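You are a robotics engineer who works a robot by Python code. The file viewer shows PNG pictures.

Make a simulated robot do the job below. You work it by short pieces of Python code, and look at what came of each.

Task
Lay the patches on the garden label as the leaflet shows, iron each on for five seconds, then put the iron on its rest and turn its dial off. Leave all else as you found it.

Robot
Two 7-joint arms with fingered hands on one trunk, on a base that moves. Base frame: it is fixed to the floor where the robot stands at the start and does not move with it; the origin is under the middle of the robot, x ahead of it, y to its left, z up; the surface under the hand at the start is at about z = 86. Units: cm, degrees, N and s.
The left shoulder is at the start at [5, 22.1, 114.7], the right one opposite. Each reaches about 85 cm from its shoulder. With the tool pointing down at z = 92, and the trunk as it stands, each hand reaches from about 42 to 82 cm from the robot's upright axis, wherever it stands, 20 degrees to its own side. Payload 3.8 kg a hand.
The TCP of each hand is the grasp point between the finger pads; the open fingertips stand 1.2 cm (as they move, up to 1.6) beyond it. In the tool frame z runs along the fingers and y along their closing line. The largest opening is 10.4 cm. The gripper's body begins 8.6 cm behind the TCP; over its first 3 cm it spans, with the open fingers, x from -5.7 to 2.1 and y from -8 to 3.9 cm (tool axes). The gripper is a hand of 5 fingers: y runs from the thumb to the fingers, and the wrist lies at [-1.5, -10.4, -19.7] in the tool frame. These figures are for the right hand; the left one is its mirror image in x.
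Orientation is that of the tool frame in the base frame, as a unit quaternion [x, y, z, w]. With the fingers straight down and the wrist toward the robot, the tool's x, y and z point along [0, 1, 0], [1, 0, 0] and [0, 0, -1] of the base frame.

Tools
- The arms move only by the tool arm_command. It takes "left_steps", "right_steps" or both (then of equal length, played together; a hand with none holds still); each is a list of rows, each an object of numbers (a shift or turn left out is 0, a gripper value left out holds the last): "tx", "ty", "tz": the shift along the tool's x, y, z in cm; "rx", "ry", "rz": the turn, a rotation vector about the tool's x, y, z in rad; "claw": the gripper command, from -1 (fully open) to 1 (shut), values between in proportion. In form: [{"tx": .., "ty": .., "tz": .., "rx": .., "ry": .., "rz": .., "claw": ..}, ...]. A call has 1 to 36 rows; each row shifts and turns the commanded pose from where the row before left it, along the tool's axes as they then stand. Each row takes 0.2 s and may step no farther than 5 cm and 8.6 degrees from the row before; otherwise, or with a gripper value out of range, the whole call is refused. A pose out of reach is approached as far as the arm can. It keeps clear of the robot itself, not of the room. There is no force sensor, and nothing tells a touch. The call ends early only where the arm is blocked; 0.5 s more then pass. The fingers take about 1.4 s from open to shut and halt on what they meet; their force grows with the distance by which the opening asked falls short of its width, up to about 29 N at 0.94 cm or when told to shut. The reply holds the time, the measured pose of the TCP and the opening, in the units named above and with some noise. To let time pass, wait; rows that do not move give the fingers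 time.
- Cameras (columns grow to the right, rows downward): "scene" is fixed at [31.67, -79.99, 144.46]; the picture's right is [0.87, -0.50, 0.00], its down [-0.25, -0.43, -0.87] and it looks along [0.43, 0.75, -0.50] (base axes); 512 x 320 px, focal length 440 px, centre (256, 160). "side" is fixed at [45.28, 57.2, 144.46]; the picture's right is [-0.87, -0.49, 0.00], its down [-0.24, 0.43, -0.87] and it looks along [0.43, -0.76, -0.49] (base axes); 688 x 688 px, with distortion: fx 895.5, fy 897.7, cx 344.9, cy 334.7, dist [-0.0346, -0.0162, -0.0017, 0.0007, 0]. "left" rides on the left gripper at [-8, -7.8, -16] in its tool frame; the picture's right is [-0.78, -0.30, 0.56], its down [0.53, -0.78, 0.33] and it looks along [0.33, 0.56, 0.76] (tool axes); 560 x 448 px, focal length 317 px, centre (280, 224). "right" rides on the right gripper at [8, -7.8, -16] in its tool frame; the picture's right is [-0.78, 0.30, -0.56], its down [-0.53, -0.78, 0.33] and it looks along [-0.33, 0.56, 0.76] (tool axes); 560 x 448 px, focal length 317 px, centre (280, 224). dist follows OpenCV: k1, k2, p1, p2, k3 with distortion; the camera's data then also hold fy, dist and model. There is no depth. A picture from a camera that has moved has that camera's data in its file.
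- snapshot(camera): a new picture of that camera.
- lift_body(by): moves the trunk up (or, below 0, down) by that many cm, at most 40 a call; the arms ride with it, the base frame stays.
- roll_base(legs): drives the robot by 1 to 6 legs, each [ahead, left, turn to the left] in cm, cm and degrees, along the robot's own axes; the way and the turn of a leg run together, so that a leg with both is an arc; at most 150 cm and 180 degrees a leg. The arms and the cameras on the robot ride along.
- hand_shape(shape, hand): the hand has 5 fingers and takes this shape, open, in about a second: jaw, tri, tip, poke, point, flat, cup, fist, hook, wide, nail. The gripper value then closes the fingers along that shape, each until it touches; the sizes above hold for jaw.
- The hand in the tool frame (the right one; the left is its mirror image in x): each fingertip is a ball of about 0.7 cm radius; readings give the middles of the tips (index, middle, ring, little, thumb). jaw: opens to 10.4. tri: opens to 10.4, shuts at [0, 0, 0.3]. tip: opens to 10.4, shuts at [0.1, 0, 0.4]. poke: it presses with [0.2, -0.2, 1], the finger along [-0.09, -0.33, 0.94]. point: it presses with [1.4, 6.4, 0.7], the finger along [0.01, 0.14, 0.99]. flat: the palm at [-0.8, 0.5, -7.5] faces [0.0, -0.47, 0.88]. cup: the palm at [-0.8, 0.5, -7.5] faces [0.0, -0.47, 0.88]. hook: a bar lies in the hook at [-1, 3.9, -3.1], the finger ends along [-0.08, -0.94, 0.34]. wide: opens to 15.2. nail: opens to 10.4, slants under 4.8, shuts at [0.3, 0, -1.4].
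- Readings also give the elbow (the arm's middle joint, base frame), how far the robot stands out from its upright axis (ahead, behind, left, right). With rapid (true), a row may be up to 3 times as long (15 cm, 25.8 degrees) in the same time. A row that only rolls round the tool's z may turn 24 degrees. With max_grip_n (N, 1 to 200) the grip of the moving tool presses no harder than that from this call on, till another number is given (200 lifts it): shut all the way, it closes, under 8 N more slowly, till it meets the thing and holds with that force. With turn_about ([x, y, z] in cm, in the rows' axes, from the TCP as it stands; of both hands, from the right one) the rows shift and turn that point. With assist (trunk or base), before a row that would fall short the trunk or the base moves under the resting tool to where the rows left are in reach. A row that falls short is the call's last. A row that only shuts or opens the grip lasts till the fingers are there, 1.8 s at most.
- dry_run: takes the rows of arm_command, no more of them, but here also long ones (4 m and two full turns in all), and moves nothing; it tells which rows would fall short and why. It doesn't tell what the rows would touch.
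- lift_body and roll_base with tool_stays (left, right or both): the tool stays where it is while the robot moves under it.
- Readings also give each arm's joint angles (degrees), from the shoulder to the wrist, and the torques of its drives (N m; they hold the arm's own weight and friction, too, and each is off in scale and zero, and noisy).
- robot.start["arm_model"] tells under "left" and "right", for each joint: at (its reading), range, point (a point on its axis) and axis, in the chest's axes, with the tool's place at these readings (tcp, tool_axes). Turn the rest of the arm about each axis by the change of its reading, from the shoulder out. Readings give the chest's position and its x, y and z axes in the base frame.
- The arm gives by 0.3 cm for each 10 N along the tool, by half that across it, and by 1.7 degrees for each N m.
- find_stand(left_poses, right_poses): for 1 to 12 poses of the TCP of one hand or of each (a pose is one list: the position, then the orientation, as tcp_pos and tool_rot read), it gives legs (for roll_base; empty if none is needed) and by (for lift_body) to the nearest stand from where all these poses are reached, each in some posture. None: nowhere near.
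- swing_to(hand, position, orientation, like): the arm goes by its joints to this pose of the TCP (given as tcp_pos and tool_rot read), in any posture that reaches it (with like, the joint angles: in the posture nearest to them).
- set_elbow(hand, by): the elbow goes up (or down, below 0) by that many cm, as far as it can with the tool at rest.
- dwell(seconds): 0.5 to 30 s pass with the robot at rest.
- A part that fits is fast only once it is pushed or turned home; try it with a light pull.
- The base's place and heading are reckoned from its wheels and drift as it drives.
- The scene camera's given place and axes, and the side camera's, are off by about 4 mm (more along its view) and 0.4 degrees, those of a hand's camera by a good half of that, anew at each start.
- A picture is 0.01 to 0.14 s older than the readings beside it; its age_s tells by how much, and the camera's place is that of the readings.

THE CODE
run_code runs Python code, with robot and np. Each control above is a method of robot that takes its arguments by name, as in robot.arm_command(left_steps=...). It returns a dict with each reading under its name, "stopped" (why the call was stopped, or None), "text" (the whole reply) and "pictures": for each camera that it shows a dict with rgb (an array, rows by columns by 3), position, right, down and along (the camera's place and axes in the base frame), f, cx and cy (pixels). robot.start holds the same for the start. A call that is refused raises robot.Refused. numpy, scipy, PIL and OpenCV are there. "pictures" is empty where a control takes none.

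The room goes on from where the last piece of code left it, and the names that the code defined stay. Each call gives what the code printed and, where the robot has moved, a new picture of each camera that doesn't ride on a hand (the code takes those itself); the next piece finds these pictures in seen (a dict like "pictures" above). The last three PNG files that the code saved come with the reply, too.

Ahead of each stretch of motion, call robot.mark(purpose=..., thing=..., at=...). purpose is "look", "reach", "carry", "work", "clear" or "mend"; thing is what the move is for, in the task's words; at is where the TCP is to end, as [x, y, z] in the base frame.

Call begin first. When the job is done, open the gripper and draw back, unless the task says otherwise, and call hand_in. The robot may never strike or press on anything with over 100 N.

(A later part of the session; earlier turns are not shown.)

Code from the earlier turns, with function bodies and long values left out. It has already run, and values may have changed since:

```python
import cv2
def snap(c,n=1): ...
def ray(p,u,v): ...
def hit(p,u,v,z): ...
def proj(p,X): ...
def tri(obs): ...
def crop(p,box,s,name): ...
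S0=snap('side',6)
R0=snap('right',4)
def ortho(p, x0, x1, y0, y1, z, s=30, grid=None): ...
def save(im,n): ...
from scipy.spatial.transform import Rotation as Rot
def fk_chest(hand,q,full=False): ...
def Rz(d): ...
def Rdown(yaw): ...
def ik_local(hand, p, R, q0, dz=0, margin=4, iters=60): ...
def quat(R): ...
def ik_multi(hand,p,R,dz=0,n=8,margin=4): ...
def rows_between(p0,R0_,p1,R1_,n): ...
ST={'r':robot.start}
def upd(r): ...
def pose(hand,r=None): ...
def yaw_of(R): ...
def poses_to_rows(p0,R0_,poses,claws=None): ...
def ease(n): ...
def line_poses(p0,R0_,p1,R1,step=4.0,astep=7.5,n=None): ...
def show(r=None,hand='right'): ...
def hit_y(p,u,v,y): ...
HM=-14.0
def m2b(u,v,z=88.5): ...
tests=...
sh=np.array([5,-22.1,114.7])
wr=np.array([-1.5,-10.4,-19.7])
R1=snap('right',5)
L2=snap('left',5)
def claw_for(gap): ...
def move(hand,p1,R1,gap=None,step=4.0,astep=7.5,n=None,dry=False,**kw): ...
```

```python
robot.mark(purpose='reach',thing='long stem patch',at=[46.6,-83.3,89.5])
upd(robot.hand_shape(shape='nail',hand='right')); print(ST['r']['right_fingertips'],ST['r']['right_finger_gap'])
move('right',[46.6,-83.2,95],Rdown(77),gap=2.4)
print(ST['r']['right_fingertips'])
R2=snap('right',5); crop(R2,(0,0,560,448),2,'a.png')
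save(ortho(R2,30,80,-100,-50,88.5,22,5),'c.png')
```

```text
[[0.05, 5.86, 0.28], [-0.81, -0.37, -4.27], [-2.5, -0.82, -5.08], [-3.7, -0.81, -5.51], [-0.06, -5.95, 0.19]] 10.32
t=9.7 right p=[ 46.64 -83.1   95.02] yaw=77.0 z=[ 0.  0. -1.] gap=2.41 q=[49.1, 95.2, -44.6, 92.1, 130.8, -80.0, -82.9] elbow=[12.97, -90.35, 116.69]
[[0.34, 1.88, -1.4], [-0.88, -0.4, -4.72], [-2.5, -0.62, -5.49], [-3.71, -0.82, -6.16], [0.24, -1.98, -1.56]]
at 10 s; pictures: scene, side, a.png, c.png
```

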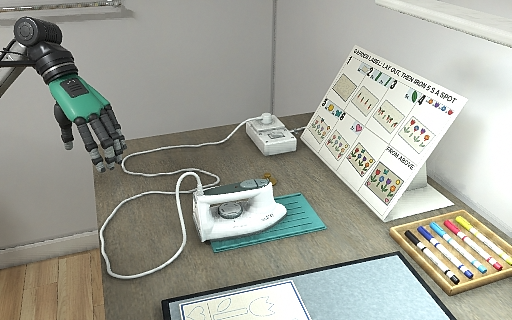

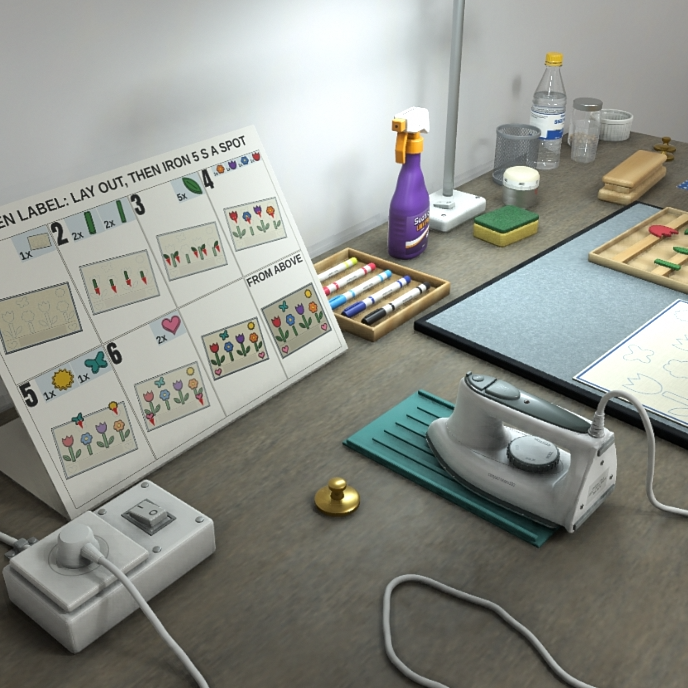

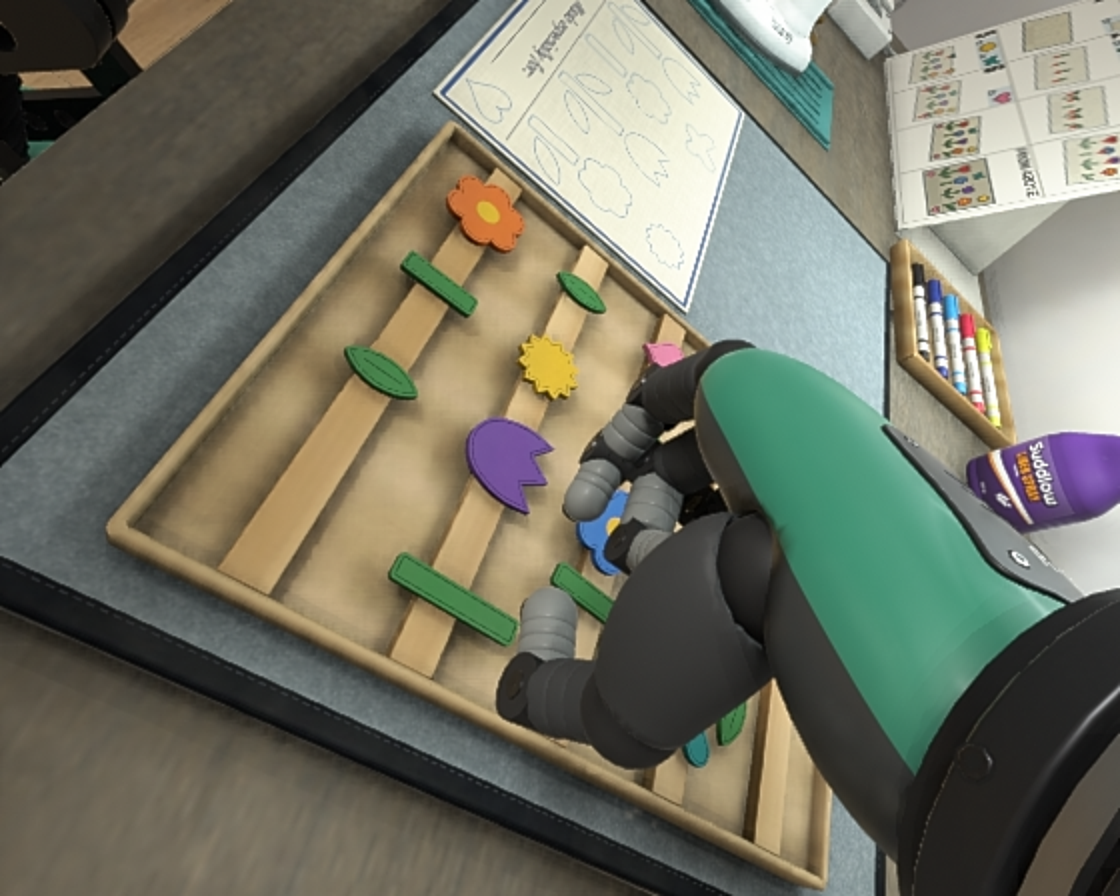

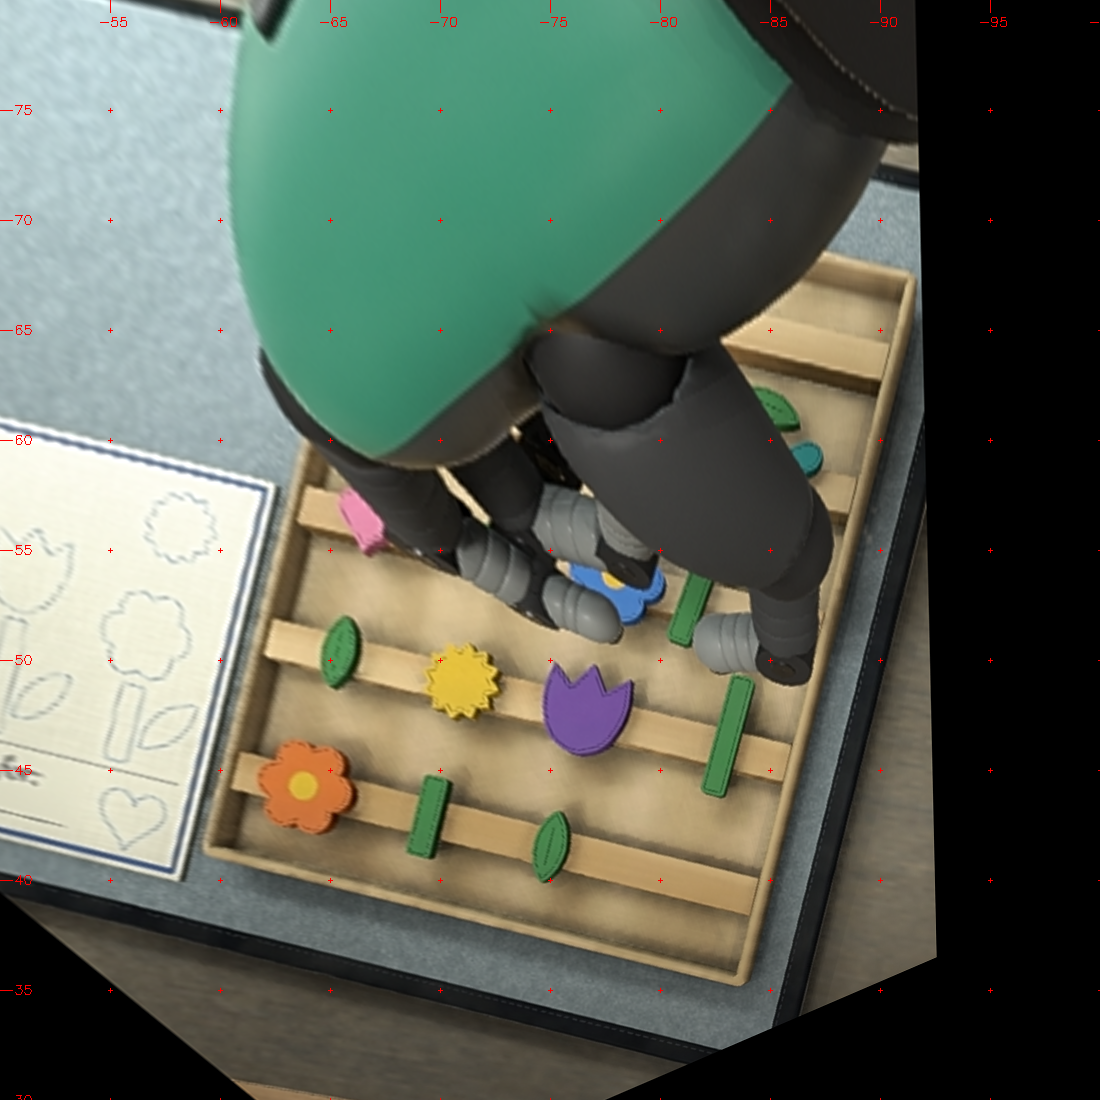

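```python
def tool_cam():
    return np.array([8,-7.8,-16.])
pT,RT=pose('right')
print('cam in tool',RT.T@(R2['position']-pT),RT.T@R2['right'],RT.T@R2['down'],RT.T@R2['along'])
im=cv2.resize(R2['rgb'][200:390,180:340],None,fx=6,fy=6,interpolation=cv2.INTER_CUBIC).copy()
def drawpt(im,p,X,off,s,col=(255,0,0),rad=None):
    uv=(proj(p,X)-off+0.5)*s-0.5
    cv2.drawMarker(im,(int(round(uv[0])),int(round(uv[1]))),col,cv2.MARKER_CROSS,8,1)
    if rad: cv2.circle(im,(int(round(uv[0])),int(round(uv[1]))),int(rad*p['f']/((X-p['position'])@p['along'])*s),col,1)
for t in ST['r']['right_fingertips']: drawpt(im,R2,pT+RT@np.array(t),np.array([180,200]),6,rad=0.7)
save(im,'a.png')
def tool_pt(p,u,v,x,pT,RT):
    o=RT.T@(p['position']-pT);d=RT.T@ray(p,u,v);return o+d*(x-o[0])/d[0]
print('thumb IP',tool_pt(R2,515/2,688/2,1.1,pT,RT),'index DIP',tool_pt(R2,600/2,455/2,1.0,pT,RT))
a=ortho(R1,42,54,-80,-62,88.5,50,None);b=ortho(R2,42,54,-80,-62,88.5,50,None)
save(np.vstack([a,b]),'b.png')
print('sun',tri([(R1,237/2,662/2),(R2,548/2,366/2)]))
print('tulip tip',tri([(R1,396/2,735/2),(R2,527/2,511/2)]),tri([(R1,338/2,685/2),(R2,552/2,447/2)]))
print('label corner',tri([(R1,158/2,364/2),(R2,686/2,312/2)]))
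```

```text
cam in tool [  8.1   -7.73 -15.84] [-0.78  0.29 -0.56] [-0.53 -0.78  0.33] [-0.33  0.56  0.76]
thumb IP [ 1.1  -4.22 -2.34] index DIP [ 1.    2.61 -2.51]
sun (array([ 48.96, -71.23,  88.76]), [array([-0.8,  0.6]), array([0.6, 0.4])])
tulip tip (array([ 48.85, -78.9 ,  89.03]), [array([-0.8,  0.7]), array([0.8, 0.6])]) (array([ 49.71, -75.46,  88.93]), [array([-1.1,  0.9]), array([1. , 0.7])])
label corner (array([ 59.25, -61.14,  87.35]), [array([-1.5,  0.8]), array([0.9, 0.6])])
at 10 s; pictures: a.png, b.png
```

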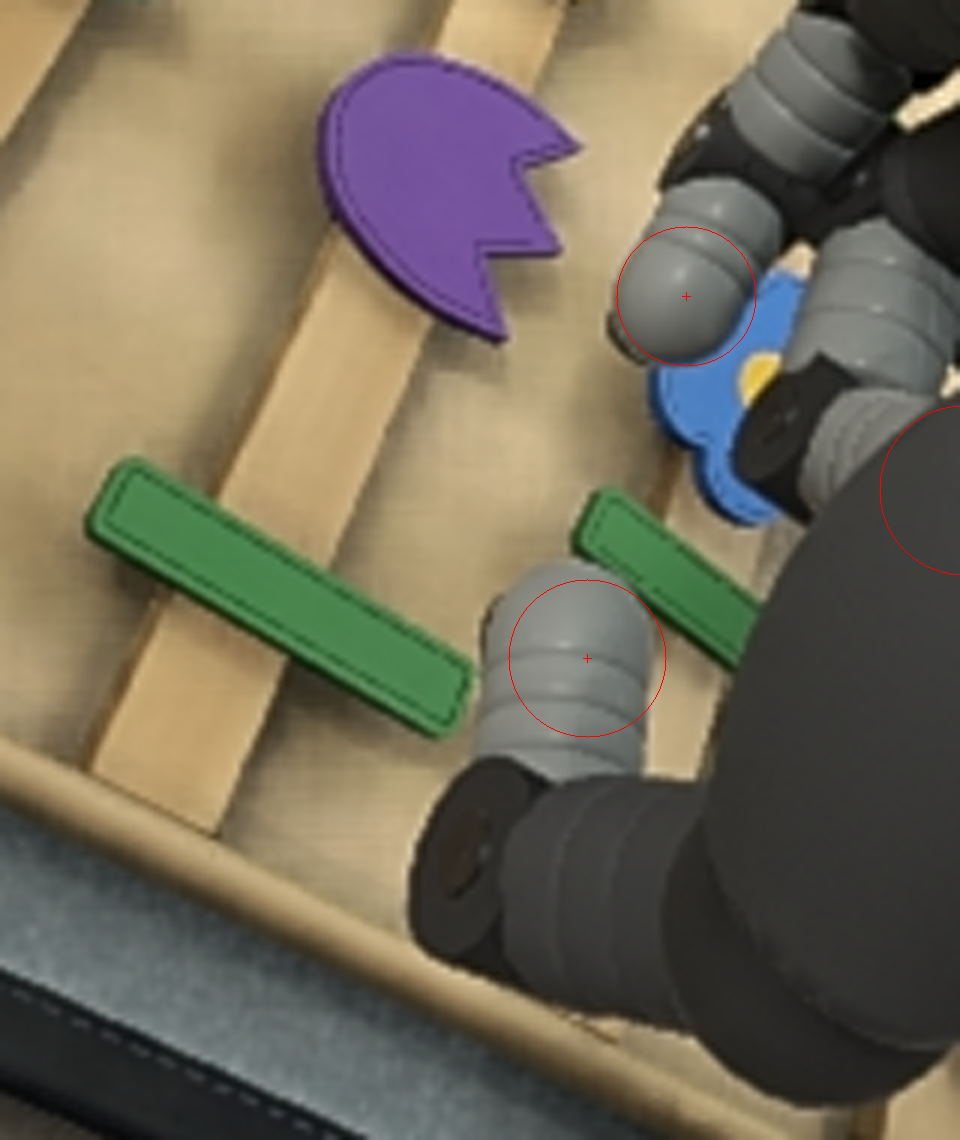

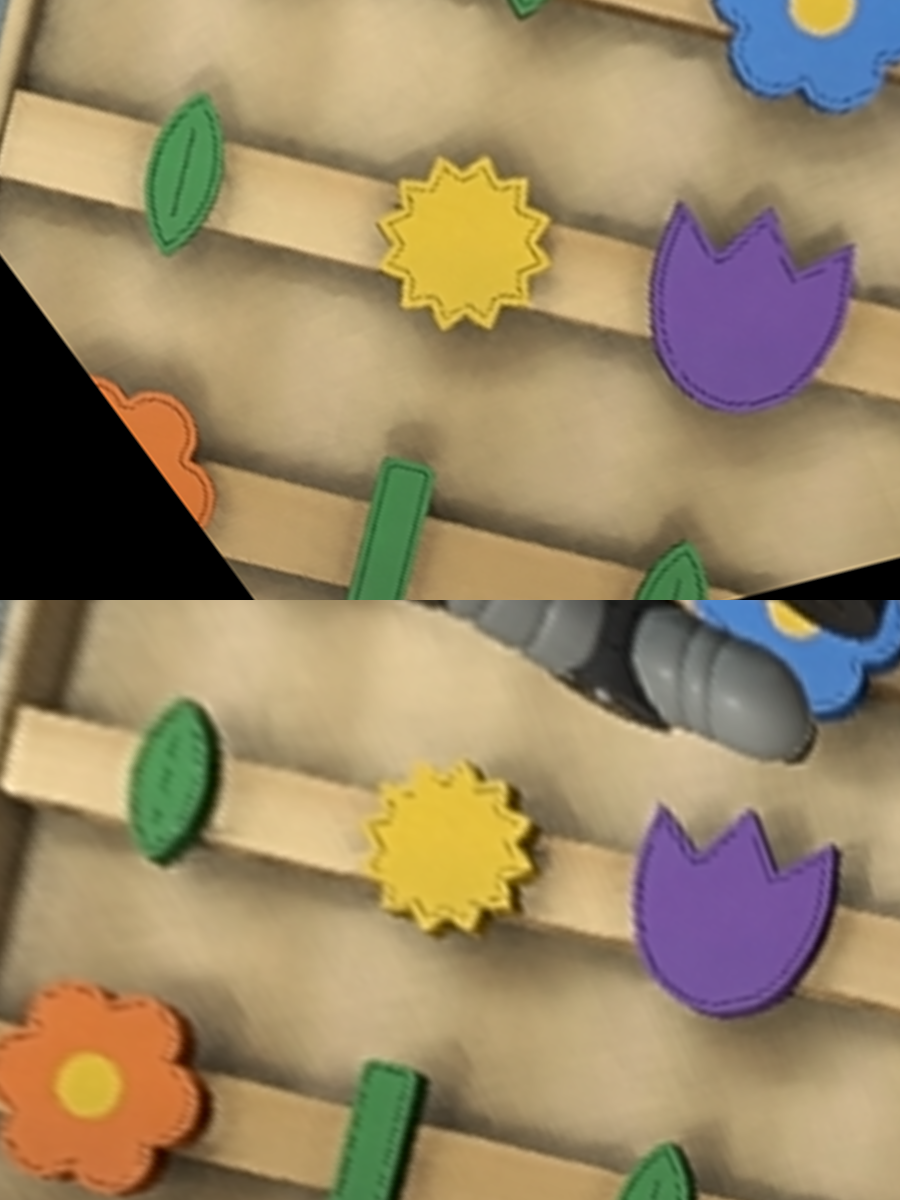

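```python
for i in range(8):
    r=robot.snapshot(camera='right');p=r['pictures']['right']
    print({k:v for k,v in r.items() if k in('right_tcp_pos','right_tool_rot','clock','right_finger_gap')},p['position'],np.round(p['along'],4).tolist())
print(r.keys()); print(r['text'])
```

```text
{} [ 36.94 -88.87 110.8 ] [0.4535, 0.4695, -0.7575]
{} [ 36.94 -88.87 110.8 ] [0.4535, 0.4695, -0.7575]
{} [ 36.94 -88.87 110.8 ] [0.4535, 0.4695, -0.7575]
{} [ 36.94 -88.87 110.8 ] [0.4535, 0.4695, -0.7575]
{} [ 36.94 -88.87 110.8 ] [0.4535, 0.4695, -0.7575]
{} [ 36.94 -88.87 110.8 ] [0.4535, 0.4695, -0.7575]
{} [ 36.94 -88.87 110.8 ] [0.4535, 0.4695, -0.7575]
{} [ 36.94 -88.87 110.8 ] [0.4535, 0.4695, -0.7575]
dict_keys(['stopped', 'text', 'taken', 'pictures'])
taken
at 10 s; pictures: none, as the robot has not moved
```

```python
np.set_printoptions(precision=3,suppress=True,linewidth=160)
def camR(p): return np.array([p['right'],p['down'],p['along']]).T
for p,pos,qq in [(R0,robot.start['right_tcp_pos'],robot.start['right_tool_rot']),(R1,[53.02,-76.14,103.6],[0.707,0.708,0,0]),(R2,ST['r']['right_tcp_pos'],ST['r']['right_tool_rot'])]:
    R=Rot.from_quat(qq).as_matrix(); print(pos,qq,R.T@(p['position']-pos),(R.T@camR(p)).T.ravel())
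print(ST['r']['text'])
print(seen.keys())
```

```text
[46.31, -37.6, 103.67] [0.707, 0.707, 0.0, 0.0] [  8.16  -7.93 -15.94] [-0.776  0.294 -0.558 -0.533 -0.778  0.332 -0.336  0.556  0.761]
[53.02, -76.14, 103.6] [0.707, 0.708, 0, 0] [  8.081  -7.819 -15.93 ] [-0.776  0.295 -0.558 -0.535 -0.777  0.333 -0.335  0.557  0.76 ]
[46.64, -83.1, 95.02] [0.113, 0.994, 0.002, 0.002] [  8.102  -7.73  -15.843] [-0.777  0.295 -0.556 -0.533 -0.777  0.334 -0.334  0.556  0.761]
clock: 9.7
left_tcp_pos: [39.83, -4.66, 105.91]
left_tool_rot: [0.985, 0.174, 0.0, 0.0]
left_finger_gap: 10.38
left_shape: jaw
left_fingertips: [[-0.65, 5.8, 0.22], [1.12, 5.94, 0.48], [2.8, 6.03, 0.05], [4.31, 5.72, -1.98], [-0.01, -5.92, 0.2]]
left_joint angles: [7.3, 63.6, 37.8, 121.0, 111.3, -106.3, -36.3]
left_joint torques: [6.76, 11.06, 5.91, 1.79, 0.33, 0.59, -0.06]
left_elbow: [13.69, 10.48, 103.28]
right_tcp_pos: [46.64, -83.1, 95.02]
right_tool_rot: [0.113, 0.994, 0.002, 0.002]
right_finger_gap: 2.41
right_shape: nail
right_fingertips: [[0.34, 1.88, -1.4], [-0.88, -0.4, -4.72], [-2.5, -0.62, -5.49], [-3.71, -0.82, -6.16], [0.24, -1.98, -1.56]]
right_joint angles: [49.1, 95.2, -44.6, 92.1, 130.8, -80.0, -82.9]
right_joint torques: [7.62, 9.73, 8.01, -0.28, 0.56, 0.06, -0.01]
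right_elbow: [12.97, -90.35, 116.69]
right joints allow a turn about the tool's z of: [80.0, -50.0]
trunk travel left (down, up): [-22.5, 23.1]
robot x, y, heading: [6.82, -38.57, 0.5]
stands out: [46.5, 35.1, 56.0, 60.7]
chest position: [7.65, -38.58, 115.32]
chest axes: [[0.9901, 0.0022, -0.1404], [-0.0023, 1.0, 0.0001], [0.1404, 0.0003, 0.9901]]
dict_keys(['scene', 'side'])
at 10 s; pictures: none, as the robot has not moved
```

```python
from scipy import ndimage as ndi
Rm=np.mean([Rot.from_quat(qq).as_matrix().T@camR(p) for p,qq in [(R0,robot.start['right_tool_rot']),(R1,[0.707,0.708,0,0]),(R2,ST['r']['right_tool_rot'])]],0)
Rm=Rot.from_matrix(Rm).as_matrix(); tm=np.array([8.04,-7.81,-15.96])
MIR=np.diag([-1,1,1.])
MOUNT={'right':(Rm,tm),'left':(MIR@Rm@np.diag([-1,1,1.]),MIR@tm)}
MOUNT['left']=(np.array([[-0.777,-0.295,0.557],[0.534,-0.777,0.333],[0.335,0.556,0.761]]).T,MIR@tm)
MOUNT['left']=(Rot.from_matrix(MOUNT['left'][0]).as_matrix(),MIR@tm)
def hand_from_cam(p,hand='right'):
    Rc=Rot.from_matrix(camR(p)).as_matrix();R=Rc@MOUNT[hand][0].T
    return np.array(p['position'])-R@MOUNT[hand][1],R
print(hand_from_cam(R2),hand_from_cam(L2,'left'))
HUES={'green':(45,78),'teal':(82,98),'blue':(100,118),'purple':(122,145),'pink':(155,172),'red':(172,183),'orange':(5,15),'yellow':(21,32)}
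def cmask(im,col):
    hsv=cv2.cvtColor(im,cv2.COLOR_RGB2HSV).astype(int);h,s,v=hsv[...,0],hsv[...,1],hsv[...,2]
    lo,hi=HUES[col];m=((h>=lo)&(h<=hi))|((h+180>=lo)&(h+180<=hi))
    smin={'green':85,'teal':110,'blue':110,'purple':70,'pink':60,'red':110,'orange':145,'yellow':150}[col]
    return m&(s>=smin)&(v>25)
def blob(p,col,c,z,half=4,s=50,vis=None):
    x0,x1,y0,y1=c[0]-half,c[0]+half,c[1]-half,c[1]+half
    im=ortho(p,x0,x1,y0,y1,z,s);m=cmask(im,col)
    m=ndi.binary_opening(ndi.binary_fill_holes(ndi.binary_closing(m,iterations=2)),iterations=1)
    lab,n=ndi.label(m);best=None
    for k in range(1,n+1):
        rr,cc=np.nonzero(lab==k)
        if len(rr)<0.5*s*s: continue
        P=np.c_[x1-rr/s,y1-cc/s];d=np.linalg.norm(P.mean(0)-np.array(c[:2]))
        if best is None or d<best[0]: best=(d,P,lab==k)
    d,P,mk=best;mu=P.mean(0);w,V=np.linalg.eigh(np.cov(P.T));a=V[:,1]*np.sign(V[0,1])
    b=np.array([-a[1],a[0]]);ang=np.degrees(np.arctan2(a[1],a[0]))
    cont=max(cv2.findContours(mk.astype(np.uint8),cv2.RETR_EXTERNAL,cv2.CHAIN_APPROX_NONE)[0],key=len)[:,0]
    if vis is not None:
        v=im.copy();cv2.polylines(v,[cont],True,(255,0,0),1);vis.append(v)
    return dict(c=mu,ang=ang,L=np.ptp((P-mu)@a),W=np.ptp((P-mu)@b),area=len(P)/s/s,cont=np.c_[x1-cont[:,1]/s,y1-cont[:,0]/s])
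vis=[]
for nm,col,c,views in [('stemL_a','green',(46.6,-83.2),[R2]),('stemS_a','green',(42.9,-69.7),[R1,R2]),('leaf21','green',(50.5,-65.6),[R1,R2]),('sun','yellow',(49,-71.2),[R1,R2]),('ptulip','purple',(47.8,-77),[R1,R2])]:
    for p in views:
        b=blob(p,col,c,88.72,vis=vis,half=3.5);print(nm,b['c'],round(b['ang'],1),round(b['L'],2),round(b['W'],2),round(b['area'],2))
save(np.vstack([np.hstack(vis[i:i+3]) for i in (0,3,6)]),'a.png')
```

```text
(array([ 46.576, -83.004,  94.891]), array([[-0.975,  0.224,  0.003],
       [ 0.224,  0.974,  0.004],
       [-0.002,  0.004, -1.   ]])) (array([ 39.715,  -4.698, 105.983]), array([[ 0.939,  0.343,  0.001],
       [ 0.343, -0.939,  0.   ],
       [ 0.001,  0.   , -1.   ]]))
stemL_a [ 46.479 -83.139] -15.2 5.55 1.21 6.18
stemS_a [ 42.961 -69.73 ] -14.0 3.76 1.18 4.02
stemS_a [ 42.833 -69.659] -14.0 3.66 1.34 4.31
leaf21 [ 50.493 -65.694] -13.3 3.24 1.43 3.43
leaf21 [ 50.227 -65.681] -11.6 3.13 1.55 3.78
sun [ 49.084 -71.28 ] -49.9 3.4 3.39 8.26
sun [ 48.861 -71.205] 50.3 3.45 3.46 8.32
ptulip [ 47.71  -76.804] 78.1 3.88 4.01 11.25
ptulip [ 47.566 -76.683] 75.2 3.88 3.98 11.3
at 10 s; pictures: a.png
```

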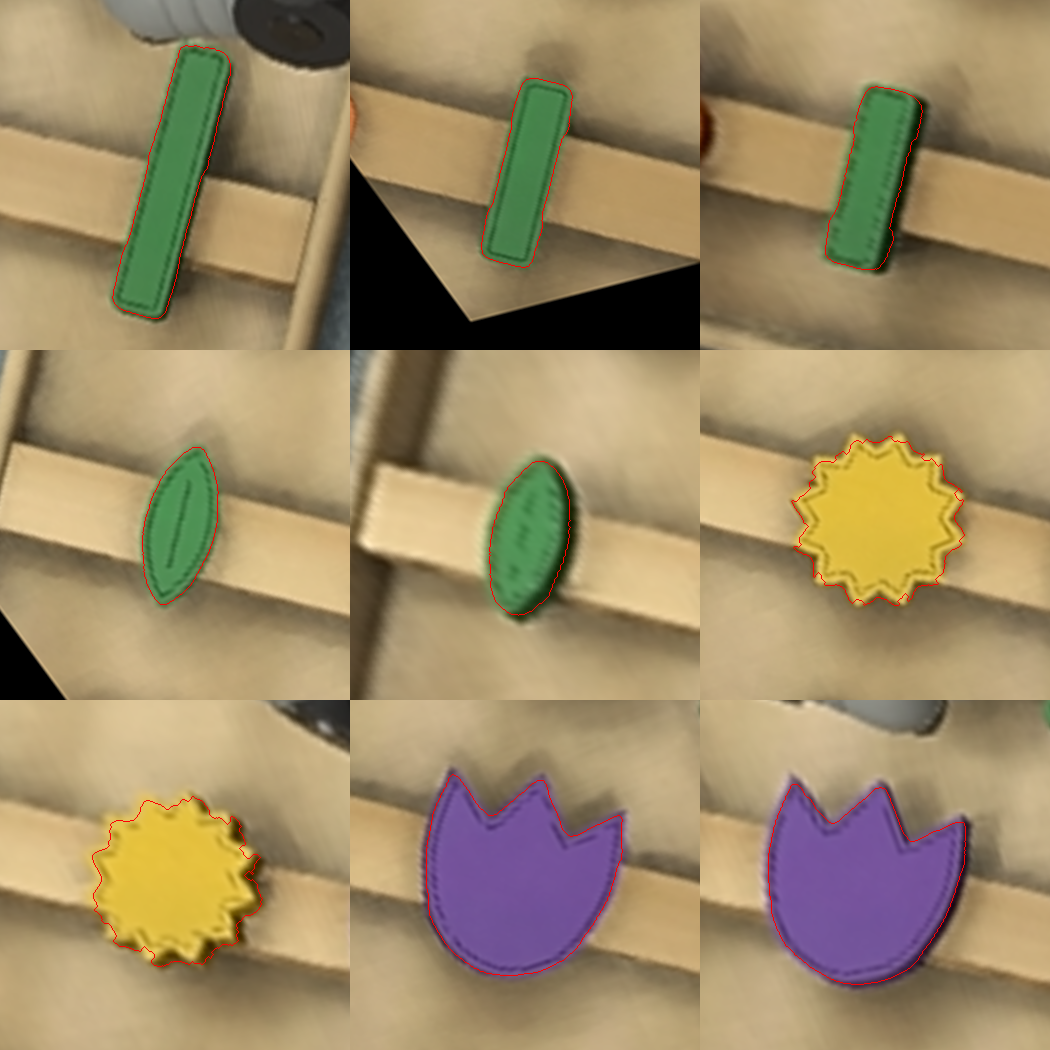

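```python
LOG=[]
def hpose(hand='right',n=1):
    p=snap(hand,n); P,R=hand_from_cam(p,hand); p['hand']=(P,R); p['tips']=np.array(ST['r'][hand+'_fingertips']); p['gap']=ST['r'][hand+'_finger_gap']; return p
CMD={}
def run_poses(hand,ps,claws=None,start=None,dry=False,**kw):
    p0,R0_=start if start is not None else hpose(hand)['hand']
    rows=poses_to_rows(p0,R0_,ps,claws)
    if dry: return robot.dry_run(**{hand+'_steps':rows})['text']
    upd(robot.arm_command(**{hand+'_steps':rows},**kw)); CMD[hand]=ps[-1]
    p=hpose(hand,3);P,R=p['hand'];LOG.append((hand,p,pose(hand)))
    r=ST['r']
    print(f"t={r['clock']} at {P} yaw {yaw_of(R):.2f} | err {P-ps[-1][0]} rot {np.degrees(Rot.from_matrix(R@ps[-1][1].T).as_rotvec())} gap {p['gap']} q={r[hand+'_joint angles']}")
    return p
def move(hand,p1,R1,gap=None,step=4.0,astep=7.5,n=None,dry=False,start=None,**kw):
    st=start if start is not None else hpose(hand)['hand']
    ps=line_poses(st[0],st[1],np.array(p1,float),R1,step,astep,n)
    return run_poses(hand,ps,[None if gap is None else claw_for(gap)]*len(ps),start=st,dry=dry,**kw)
def closeup(p,name,box=(190,200,350,360),s=6,tips=True):
    im=cv2.resize(p['rgb'][box[1]:box[3],box[0]:box[2]],None,fx=s,fy=s,interpolation=cv2.INTER_CUBIC).copy()
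    if tips:
        P,R=p['hand']
        for t in p['tips'][[0,4]]: drawpt(im,p,P+R@t,np.array(box[:2]),s,rad=None)
    if name: save(im,name)
    return im
PINCH=np.array([0.38,-0.03,0])
Rg=Rdown(74.8); tgt=np.array([46.48,-83.14,87.8])-Rg@PINCH
robot.mark(purpose='reach',thing='long stem patch',at=list(map(float,tgt)))
G=move('right',tgt,Rg,step=2.0); print(G['tips'][[0,4]],ST['r']['right_joint torques'])
closeup(G,'a.png')
```

```text
t=11.4 at [ 46.757 -83.479  87.853] yaw 74.79 | err [-0.098 -0.268  0.053] rot [-0.235  0.147 -0.012] gap 2.42 q=[44.4, 92.6, -49.7, 90.0, 130.2, -71.5, -87.3]
[[ 0.34  1.88 -1.4 ]
 [ 0.24 -1.98 -1.56]] [6.33, 9.25, 6.23, 0.38, 0.24, 0.03, -0.07]
at 11 s; pictures: scene, side, a.png
```

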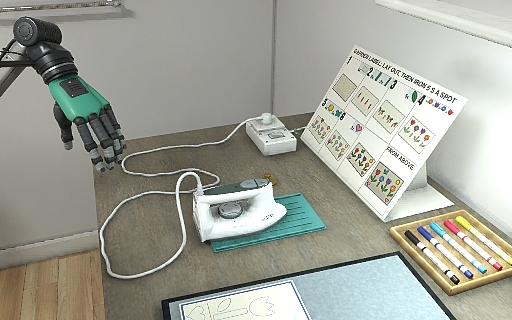

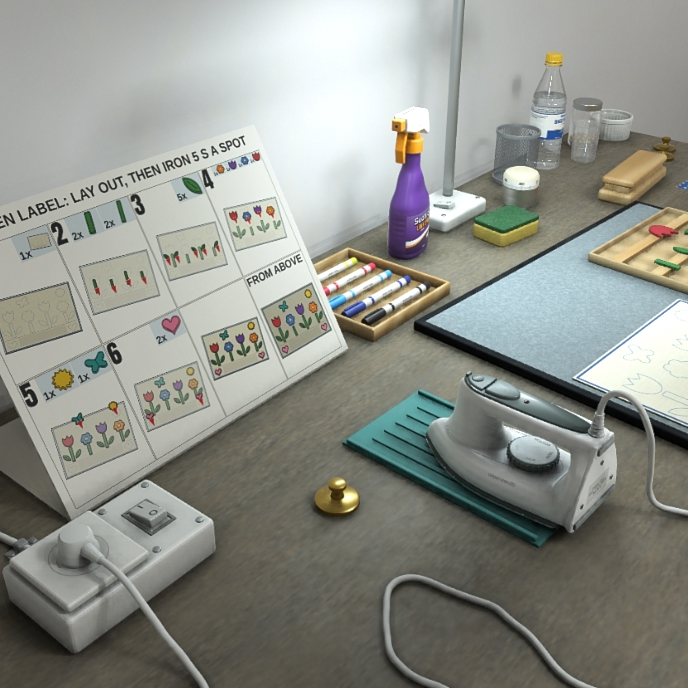

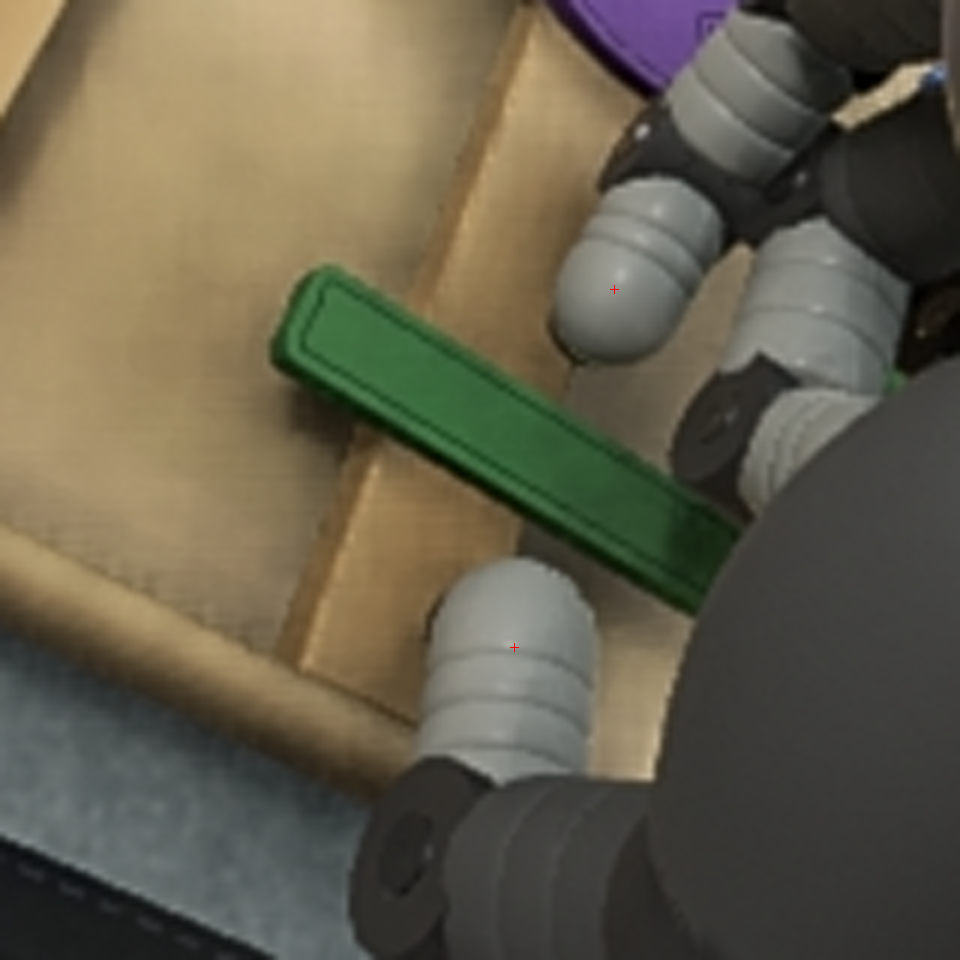

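```python
vis=[]
for z in [88.6,88.72,88.85]:
    out=[]
    for p in [R2,G]:
        b=blob(p,'green',(46.5,-83.1),z,vis=vis if z==88.72 else None)
        a=Rz(-15.2)[:2,0];n_=Rz(-15.2)[:2,1];c=b['cont']-[46.48,-83.14];al=c@a;ac=c@n_
        m=(al>-2)&(al<0)
        out.append((al.min(),ac[m].min(),ac[m].max()))
    print(z,np.array(out).ravel())
P,R=G['hand'];print('stem in tool',R.T@(np.array([46.48,-83.14,88.72])-P))
print('R1 hand',hand_from_cam(R1)[0],'R0',hand_from_cam(R0)[0],ST['r']['right_tcp_pos'],ST['r']['right_tool_rot'])
save(np.hstack(vis),'a.png')
```

```text
88.6 [-2.733 -0.549  0.644 -2.796 -0.705  0.523]
88.72 [-2.761 -0.586  0.596 -2.835 -0.763  0.453]
88.85 [-2.789 -0.626  0.547 -2.875 -0.816  0.384]
stem in tool [ 0.357  0.25  -0.868]
R1 hand [ 53.023 -76.102 103.577] R0 [ 46.179 -37.5   103.655] [46.82, -83.53, 87.92] [0.133, 0.991, -0.002, -0.001]
at 11 s; pictures: a.png
```

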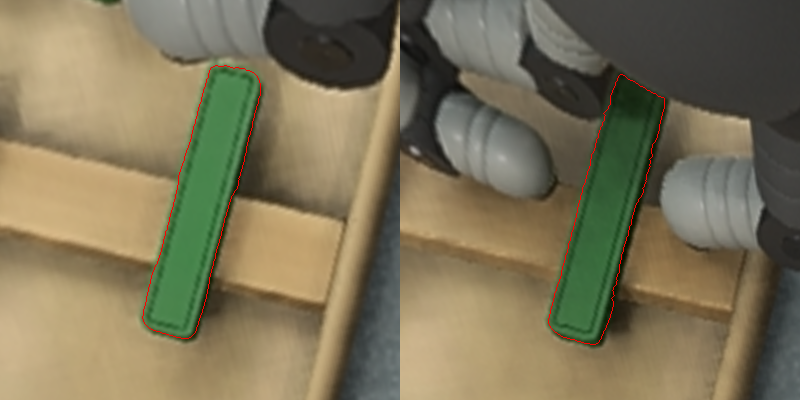

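```python
CMD['right']=(np.array([46.79,-83.48,87.89]),G['hand'][1])
def run_poses(hand,ps,claws=None,dry=False,quiet=False,**kw):
    p0,R0_=CMD[hand]
    rows=poses_to_rows(p0,R0_,ps,claws)
    for r_ in rows:
        for k in ('tx','ty','tz','rx','ry','rz'):
            if abs(r_[k])<1e-7: r_[k]=0.0
    if dry: return robot.dry_run(**{hand+'_steps':rows})['text']
    upd(robot.arm_command(**{hand+'_steps':rows},**kw)); CMD[hand]=ps[-1]
    p=hpose(hand,3);P,R=p['hand'];p['cmd']=ps[-1];p['read']=pose(hand);LOG.append((hand,p))
    r=ST['r']
    if not quiet: print(f"t={r['clock']} cmd {ps[-1][0]} yaw {yaw_of(ps[-1][1]):.1f} | err cam {P-ps[-1][0]} read {p['read'][0]-ps[-1][0]} rot {np.degrees(Rot.from_matrix(R@ps[-1][1].T).as_rotvec())} gap {p['gap']} tips {p['tips'][[0,4]].ravel()} q={r[hand+'_joint angles']}")
    return p
def move(hand,p1,R1,gap=None,step=4.0,astep=7.5,n=None,dry=False,**kw):
    st=CMD[hand]
    ps=line_poses(st[0],st[1],np.array(p1,float),R1,step,astep,n)
    return run_poses(hand,ps,[None if gap is None else claw_for(gap)]*len(ps),dry=dry,**kw)
LOG=[]
p1=CMD['right'][0]+Rg@np.array([0.03,0.1,0.22])
G2=run_poses('right',[(p1,Rg),(p1,Rg)],[None,1.0],max_grip_n=5)
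print(ST['r']['right_joint torques'])
closeup(G2,'a.png')
```

```text
t=12.3 cmd [ 46.787 -83.376  87.67 ] yaw 74.8 | err cam [0.234 0.155 0.165] read [0.233 0.166 0.28 ] rot [ 0.19   0.077 -0.071] gap 1.63 tips [ 0.27  1.43 -1.44  0.22 -1.51 -1.5 ] q=[44.3, 92.6, -49.7, 90.3, 130.5, -71.1, -87.3]
[4.6, 9.59, 4.56, -0.98, -0.79, -0.17, -0.22]
at 12 s; pictures: scene, side, a.png
```

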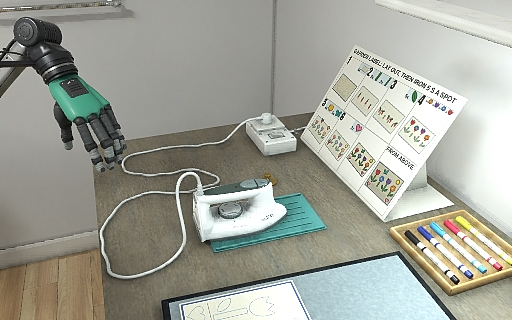

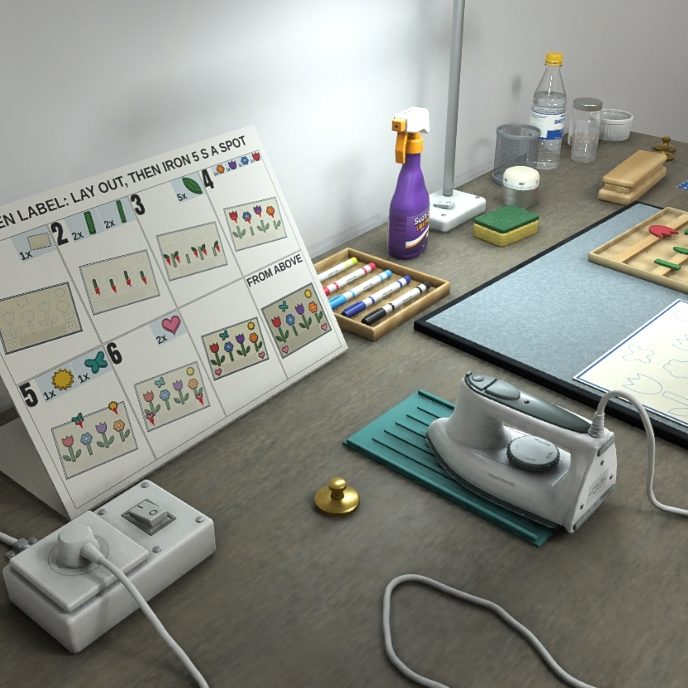

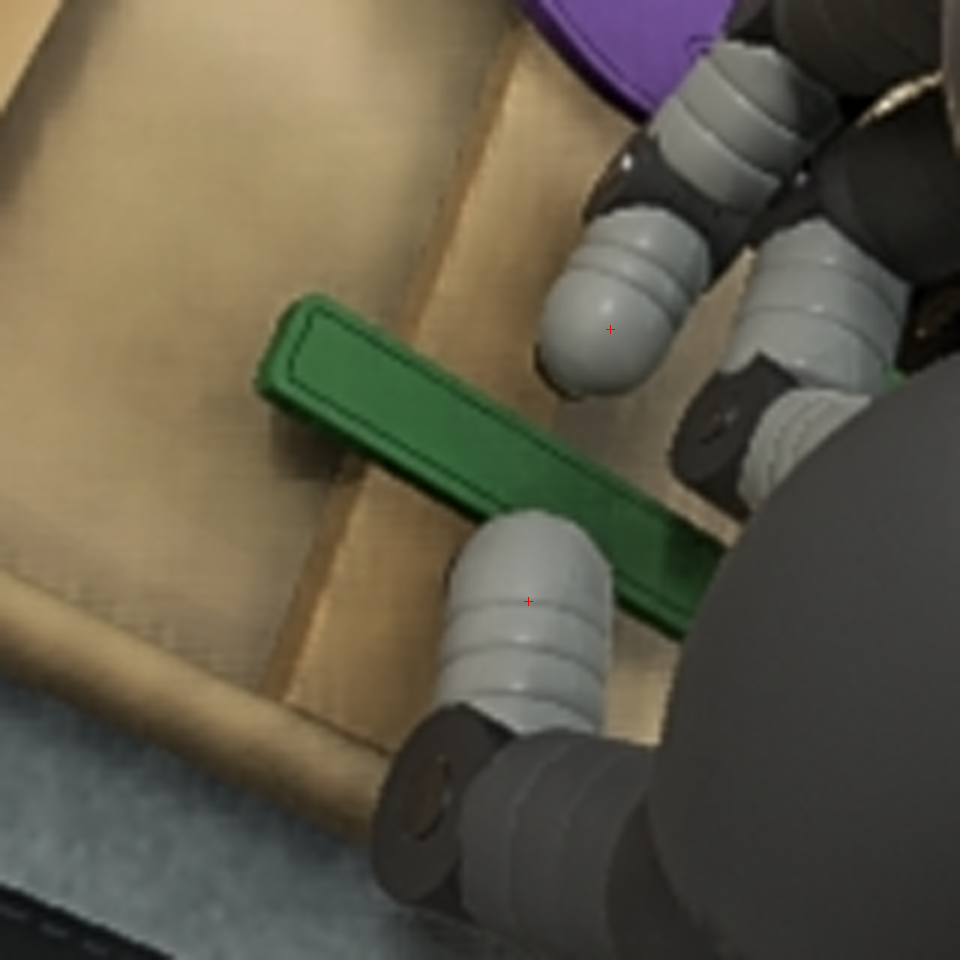

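```python
p1=CMD['right'][0]+np.array([0,0,0.19])
G3=run_poses('right',[(p1,Rg),(p1,Rg)],[1.0,1.0])
print(ST['r']['right_joint torques'])
closeup(G3,'a.png')
```

```text
t=13.2 cmd [ 46.787 -83.376  87.86 ] yaw 74.8 | err cam [ 0.106  0.111 -0.065] read [0.043 0.256 0.11 ] rot [-0.005  0.143 -0.071] gap 0.95 tips [ 0.39  0.94 -1.47  0.32 -1.19 -1.62] q=[44.3, 92.5, -49.6, 90.3, 130.3, -71.3, -87.2]
[6.51, 9.43, 6.21, -0.94, -0.19, -0.15, -0.05]
at 13 s; pictures: scene, side, a.png
```

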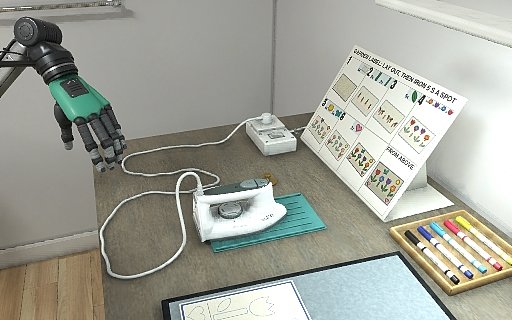

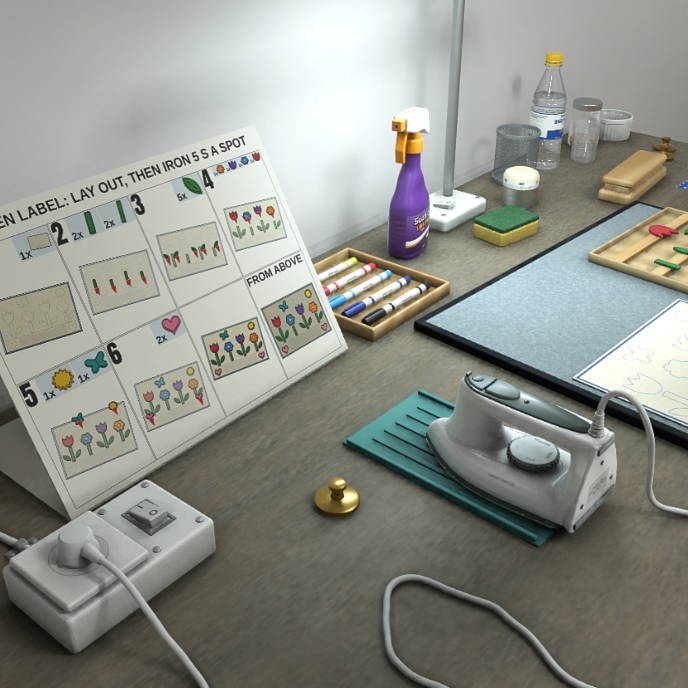

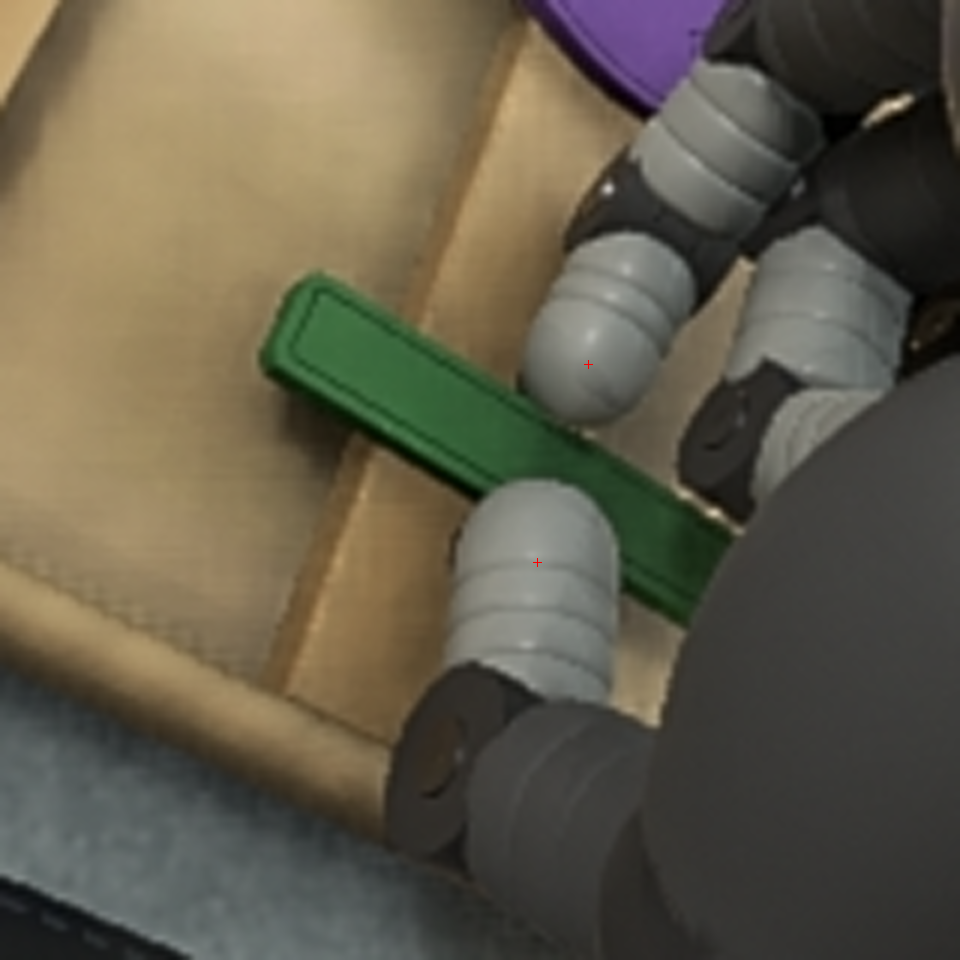

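```python
def arc_poses(p0,R0_,p1,R1,ztop,v0=0.8,v1=1.0,vmax=4.6,acc=1.3,astep=7.8,yaw_path=None,up0=1.3,up1=0.0):
    # rise straight by up0, swing over at about ztop, end straight down by up1; rotation spread over the free part
    p0=np.array(p0,float);p1=np.array(p1,float)
    a=p0+[0,0,up0];b=p1+[0,0,up1];t=np.linspace(0,1,200)[:,None]
    h0=max(ztop,a[2]);h1=max(ztop,b[2])
    c1=np.r_[a[:2],h0];c2=np.r_[b[:2],h1];m=(c1+c2)/2
    ctrl=[a,c1,c1+(c2-c1)*0.15,c2-(c2-c1)*0.15,c2,b];from math import comb
    B=sum(comb(5,i)*(1-t)**(5-i)*t**i*ctrl[i] for i in range(6))
    dy=yaw_path if yaw_path is not None else (yaw_of(R1)-yaw_of(R0_)+180)%360-180
    sB=np.r_[0,np.cumsum(np.linalg.norm(np.diff(B,axis=0),axis=1))];f=sB/max(sB[-1],1e-9);f=0.5*f+0.5*(3*f**2-2*f**3)
    P=np.vstack([np.linspace(p0,a,10)[:-1],B,np.linspace(b,p1,10)[1:]]);F=np.r_[np.zeros(9),f,np.ones(9)]
    ds=np.maximum(np.linalg.norm(np.diff(P,axis=0),axis=1),np.abs(np.diff(F)*dy)*vmax/astep);S=np.r_[0,np.cumsum(ds+1e-9)]
    n=2
    while True:
        k=np.arange(n);v=np.minimum(np.minimum(v0+acc*np.maximum(k-0.6,0),v1+acc*k[::-1]),vmax)
        if v.sum()>=S[-1]:break
        n+=1
    s=np.cumsum(v)*S[-1]/v.sum();out=[]
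    res=Rot.from_matrix(R1@(Rz(dy)@R0_).T).as_rotvec()
    for si in s:
        fi=np.interp(si,S,F);out.append((np.array([np.interp(si,S,P[:,j]) for j in range(3)]),Rot.from_rotvec(res*fi).as_matrix()@Rz(dy*fi)@R0_))
    out[-1]=(p1,R1);return out
print('stem1 from R0',hit(R0,*proj(R0,[53.2,-35.4,86.8]),87.35))
Rp=Rdown(76);hov=np.array([52.95,-35.3,88.9])-Rp@PINCH
ps=arc_poses(*CMD['right'],hov,Rp,93.5)
print(len(ps),np.array([p for p,R in ps])); print(run_poses('right',ps,dry=True))
robot.mark(purpose='carry',thing='long stem patch',at=[float(hov[0]),float(hov[1]),86.8])
H=run_poses('right',ps)
crop(H,(0,0,560,448),2,'b.png');closeup(H,'a.png')
```

```text
stem1 from R0 [ 52.955 -35.3    87.35 ]
16 [[ 46.787 -83.376  88.602]
 [ 46.798 -83.293  89.819]
 [ 47.027 -81.613  91.438]
 [ 47.502 -78.128  92.325]
 [ 48.074 -73.927  92.787]
 [ 48.649 -69.707  93.03 ]
 [ 49.224 -65.481  93.161]
 [ 49.8   -61.255  93.216]
 [ 50.376 -57.027  93.209]
 [ 50.951 -52.801  93.137]
 [ 51.526 -48.576  92.985]
 [ 52.101 -44.358  92.707]
 [ 52.672 -40.165  92.177]
 [ 53.104 -36.996  91.253]
 [ 53.306 -35.512  89.81 ]
 [ 53.326 -35.363  88.9  ]]
every row is in reach
right fingertips at the last pose, as now bent (base frame): [[53.3, -34.3, 90.3], [54.2, -36.0, 93.8], [55.7, -36.6, 94.6], [56.7, -37.0, 95.3], [52.8, -36.5, 90.4]]
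t=17.4 cmd [ 53.326 -35.363  88.9  ] yaw 76.0 | err cam [0.306 0.1   0.074] read [ 0.244  0.003 -0.08 ] rot [-0.053  0.181 -0.125] gap 0.62 tips [ 0.36  0.87 -1.35  0.23 -1.21 -1.56] q=[66.1, 29.7, -62.4, 101.6, 73.5, -68.5, -14.4]
at 17 s; pictures: scene, side, b.png, a.png
```

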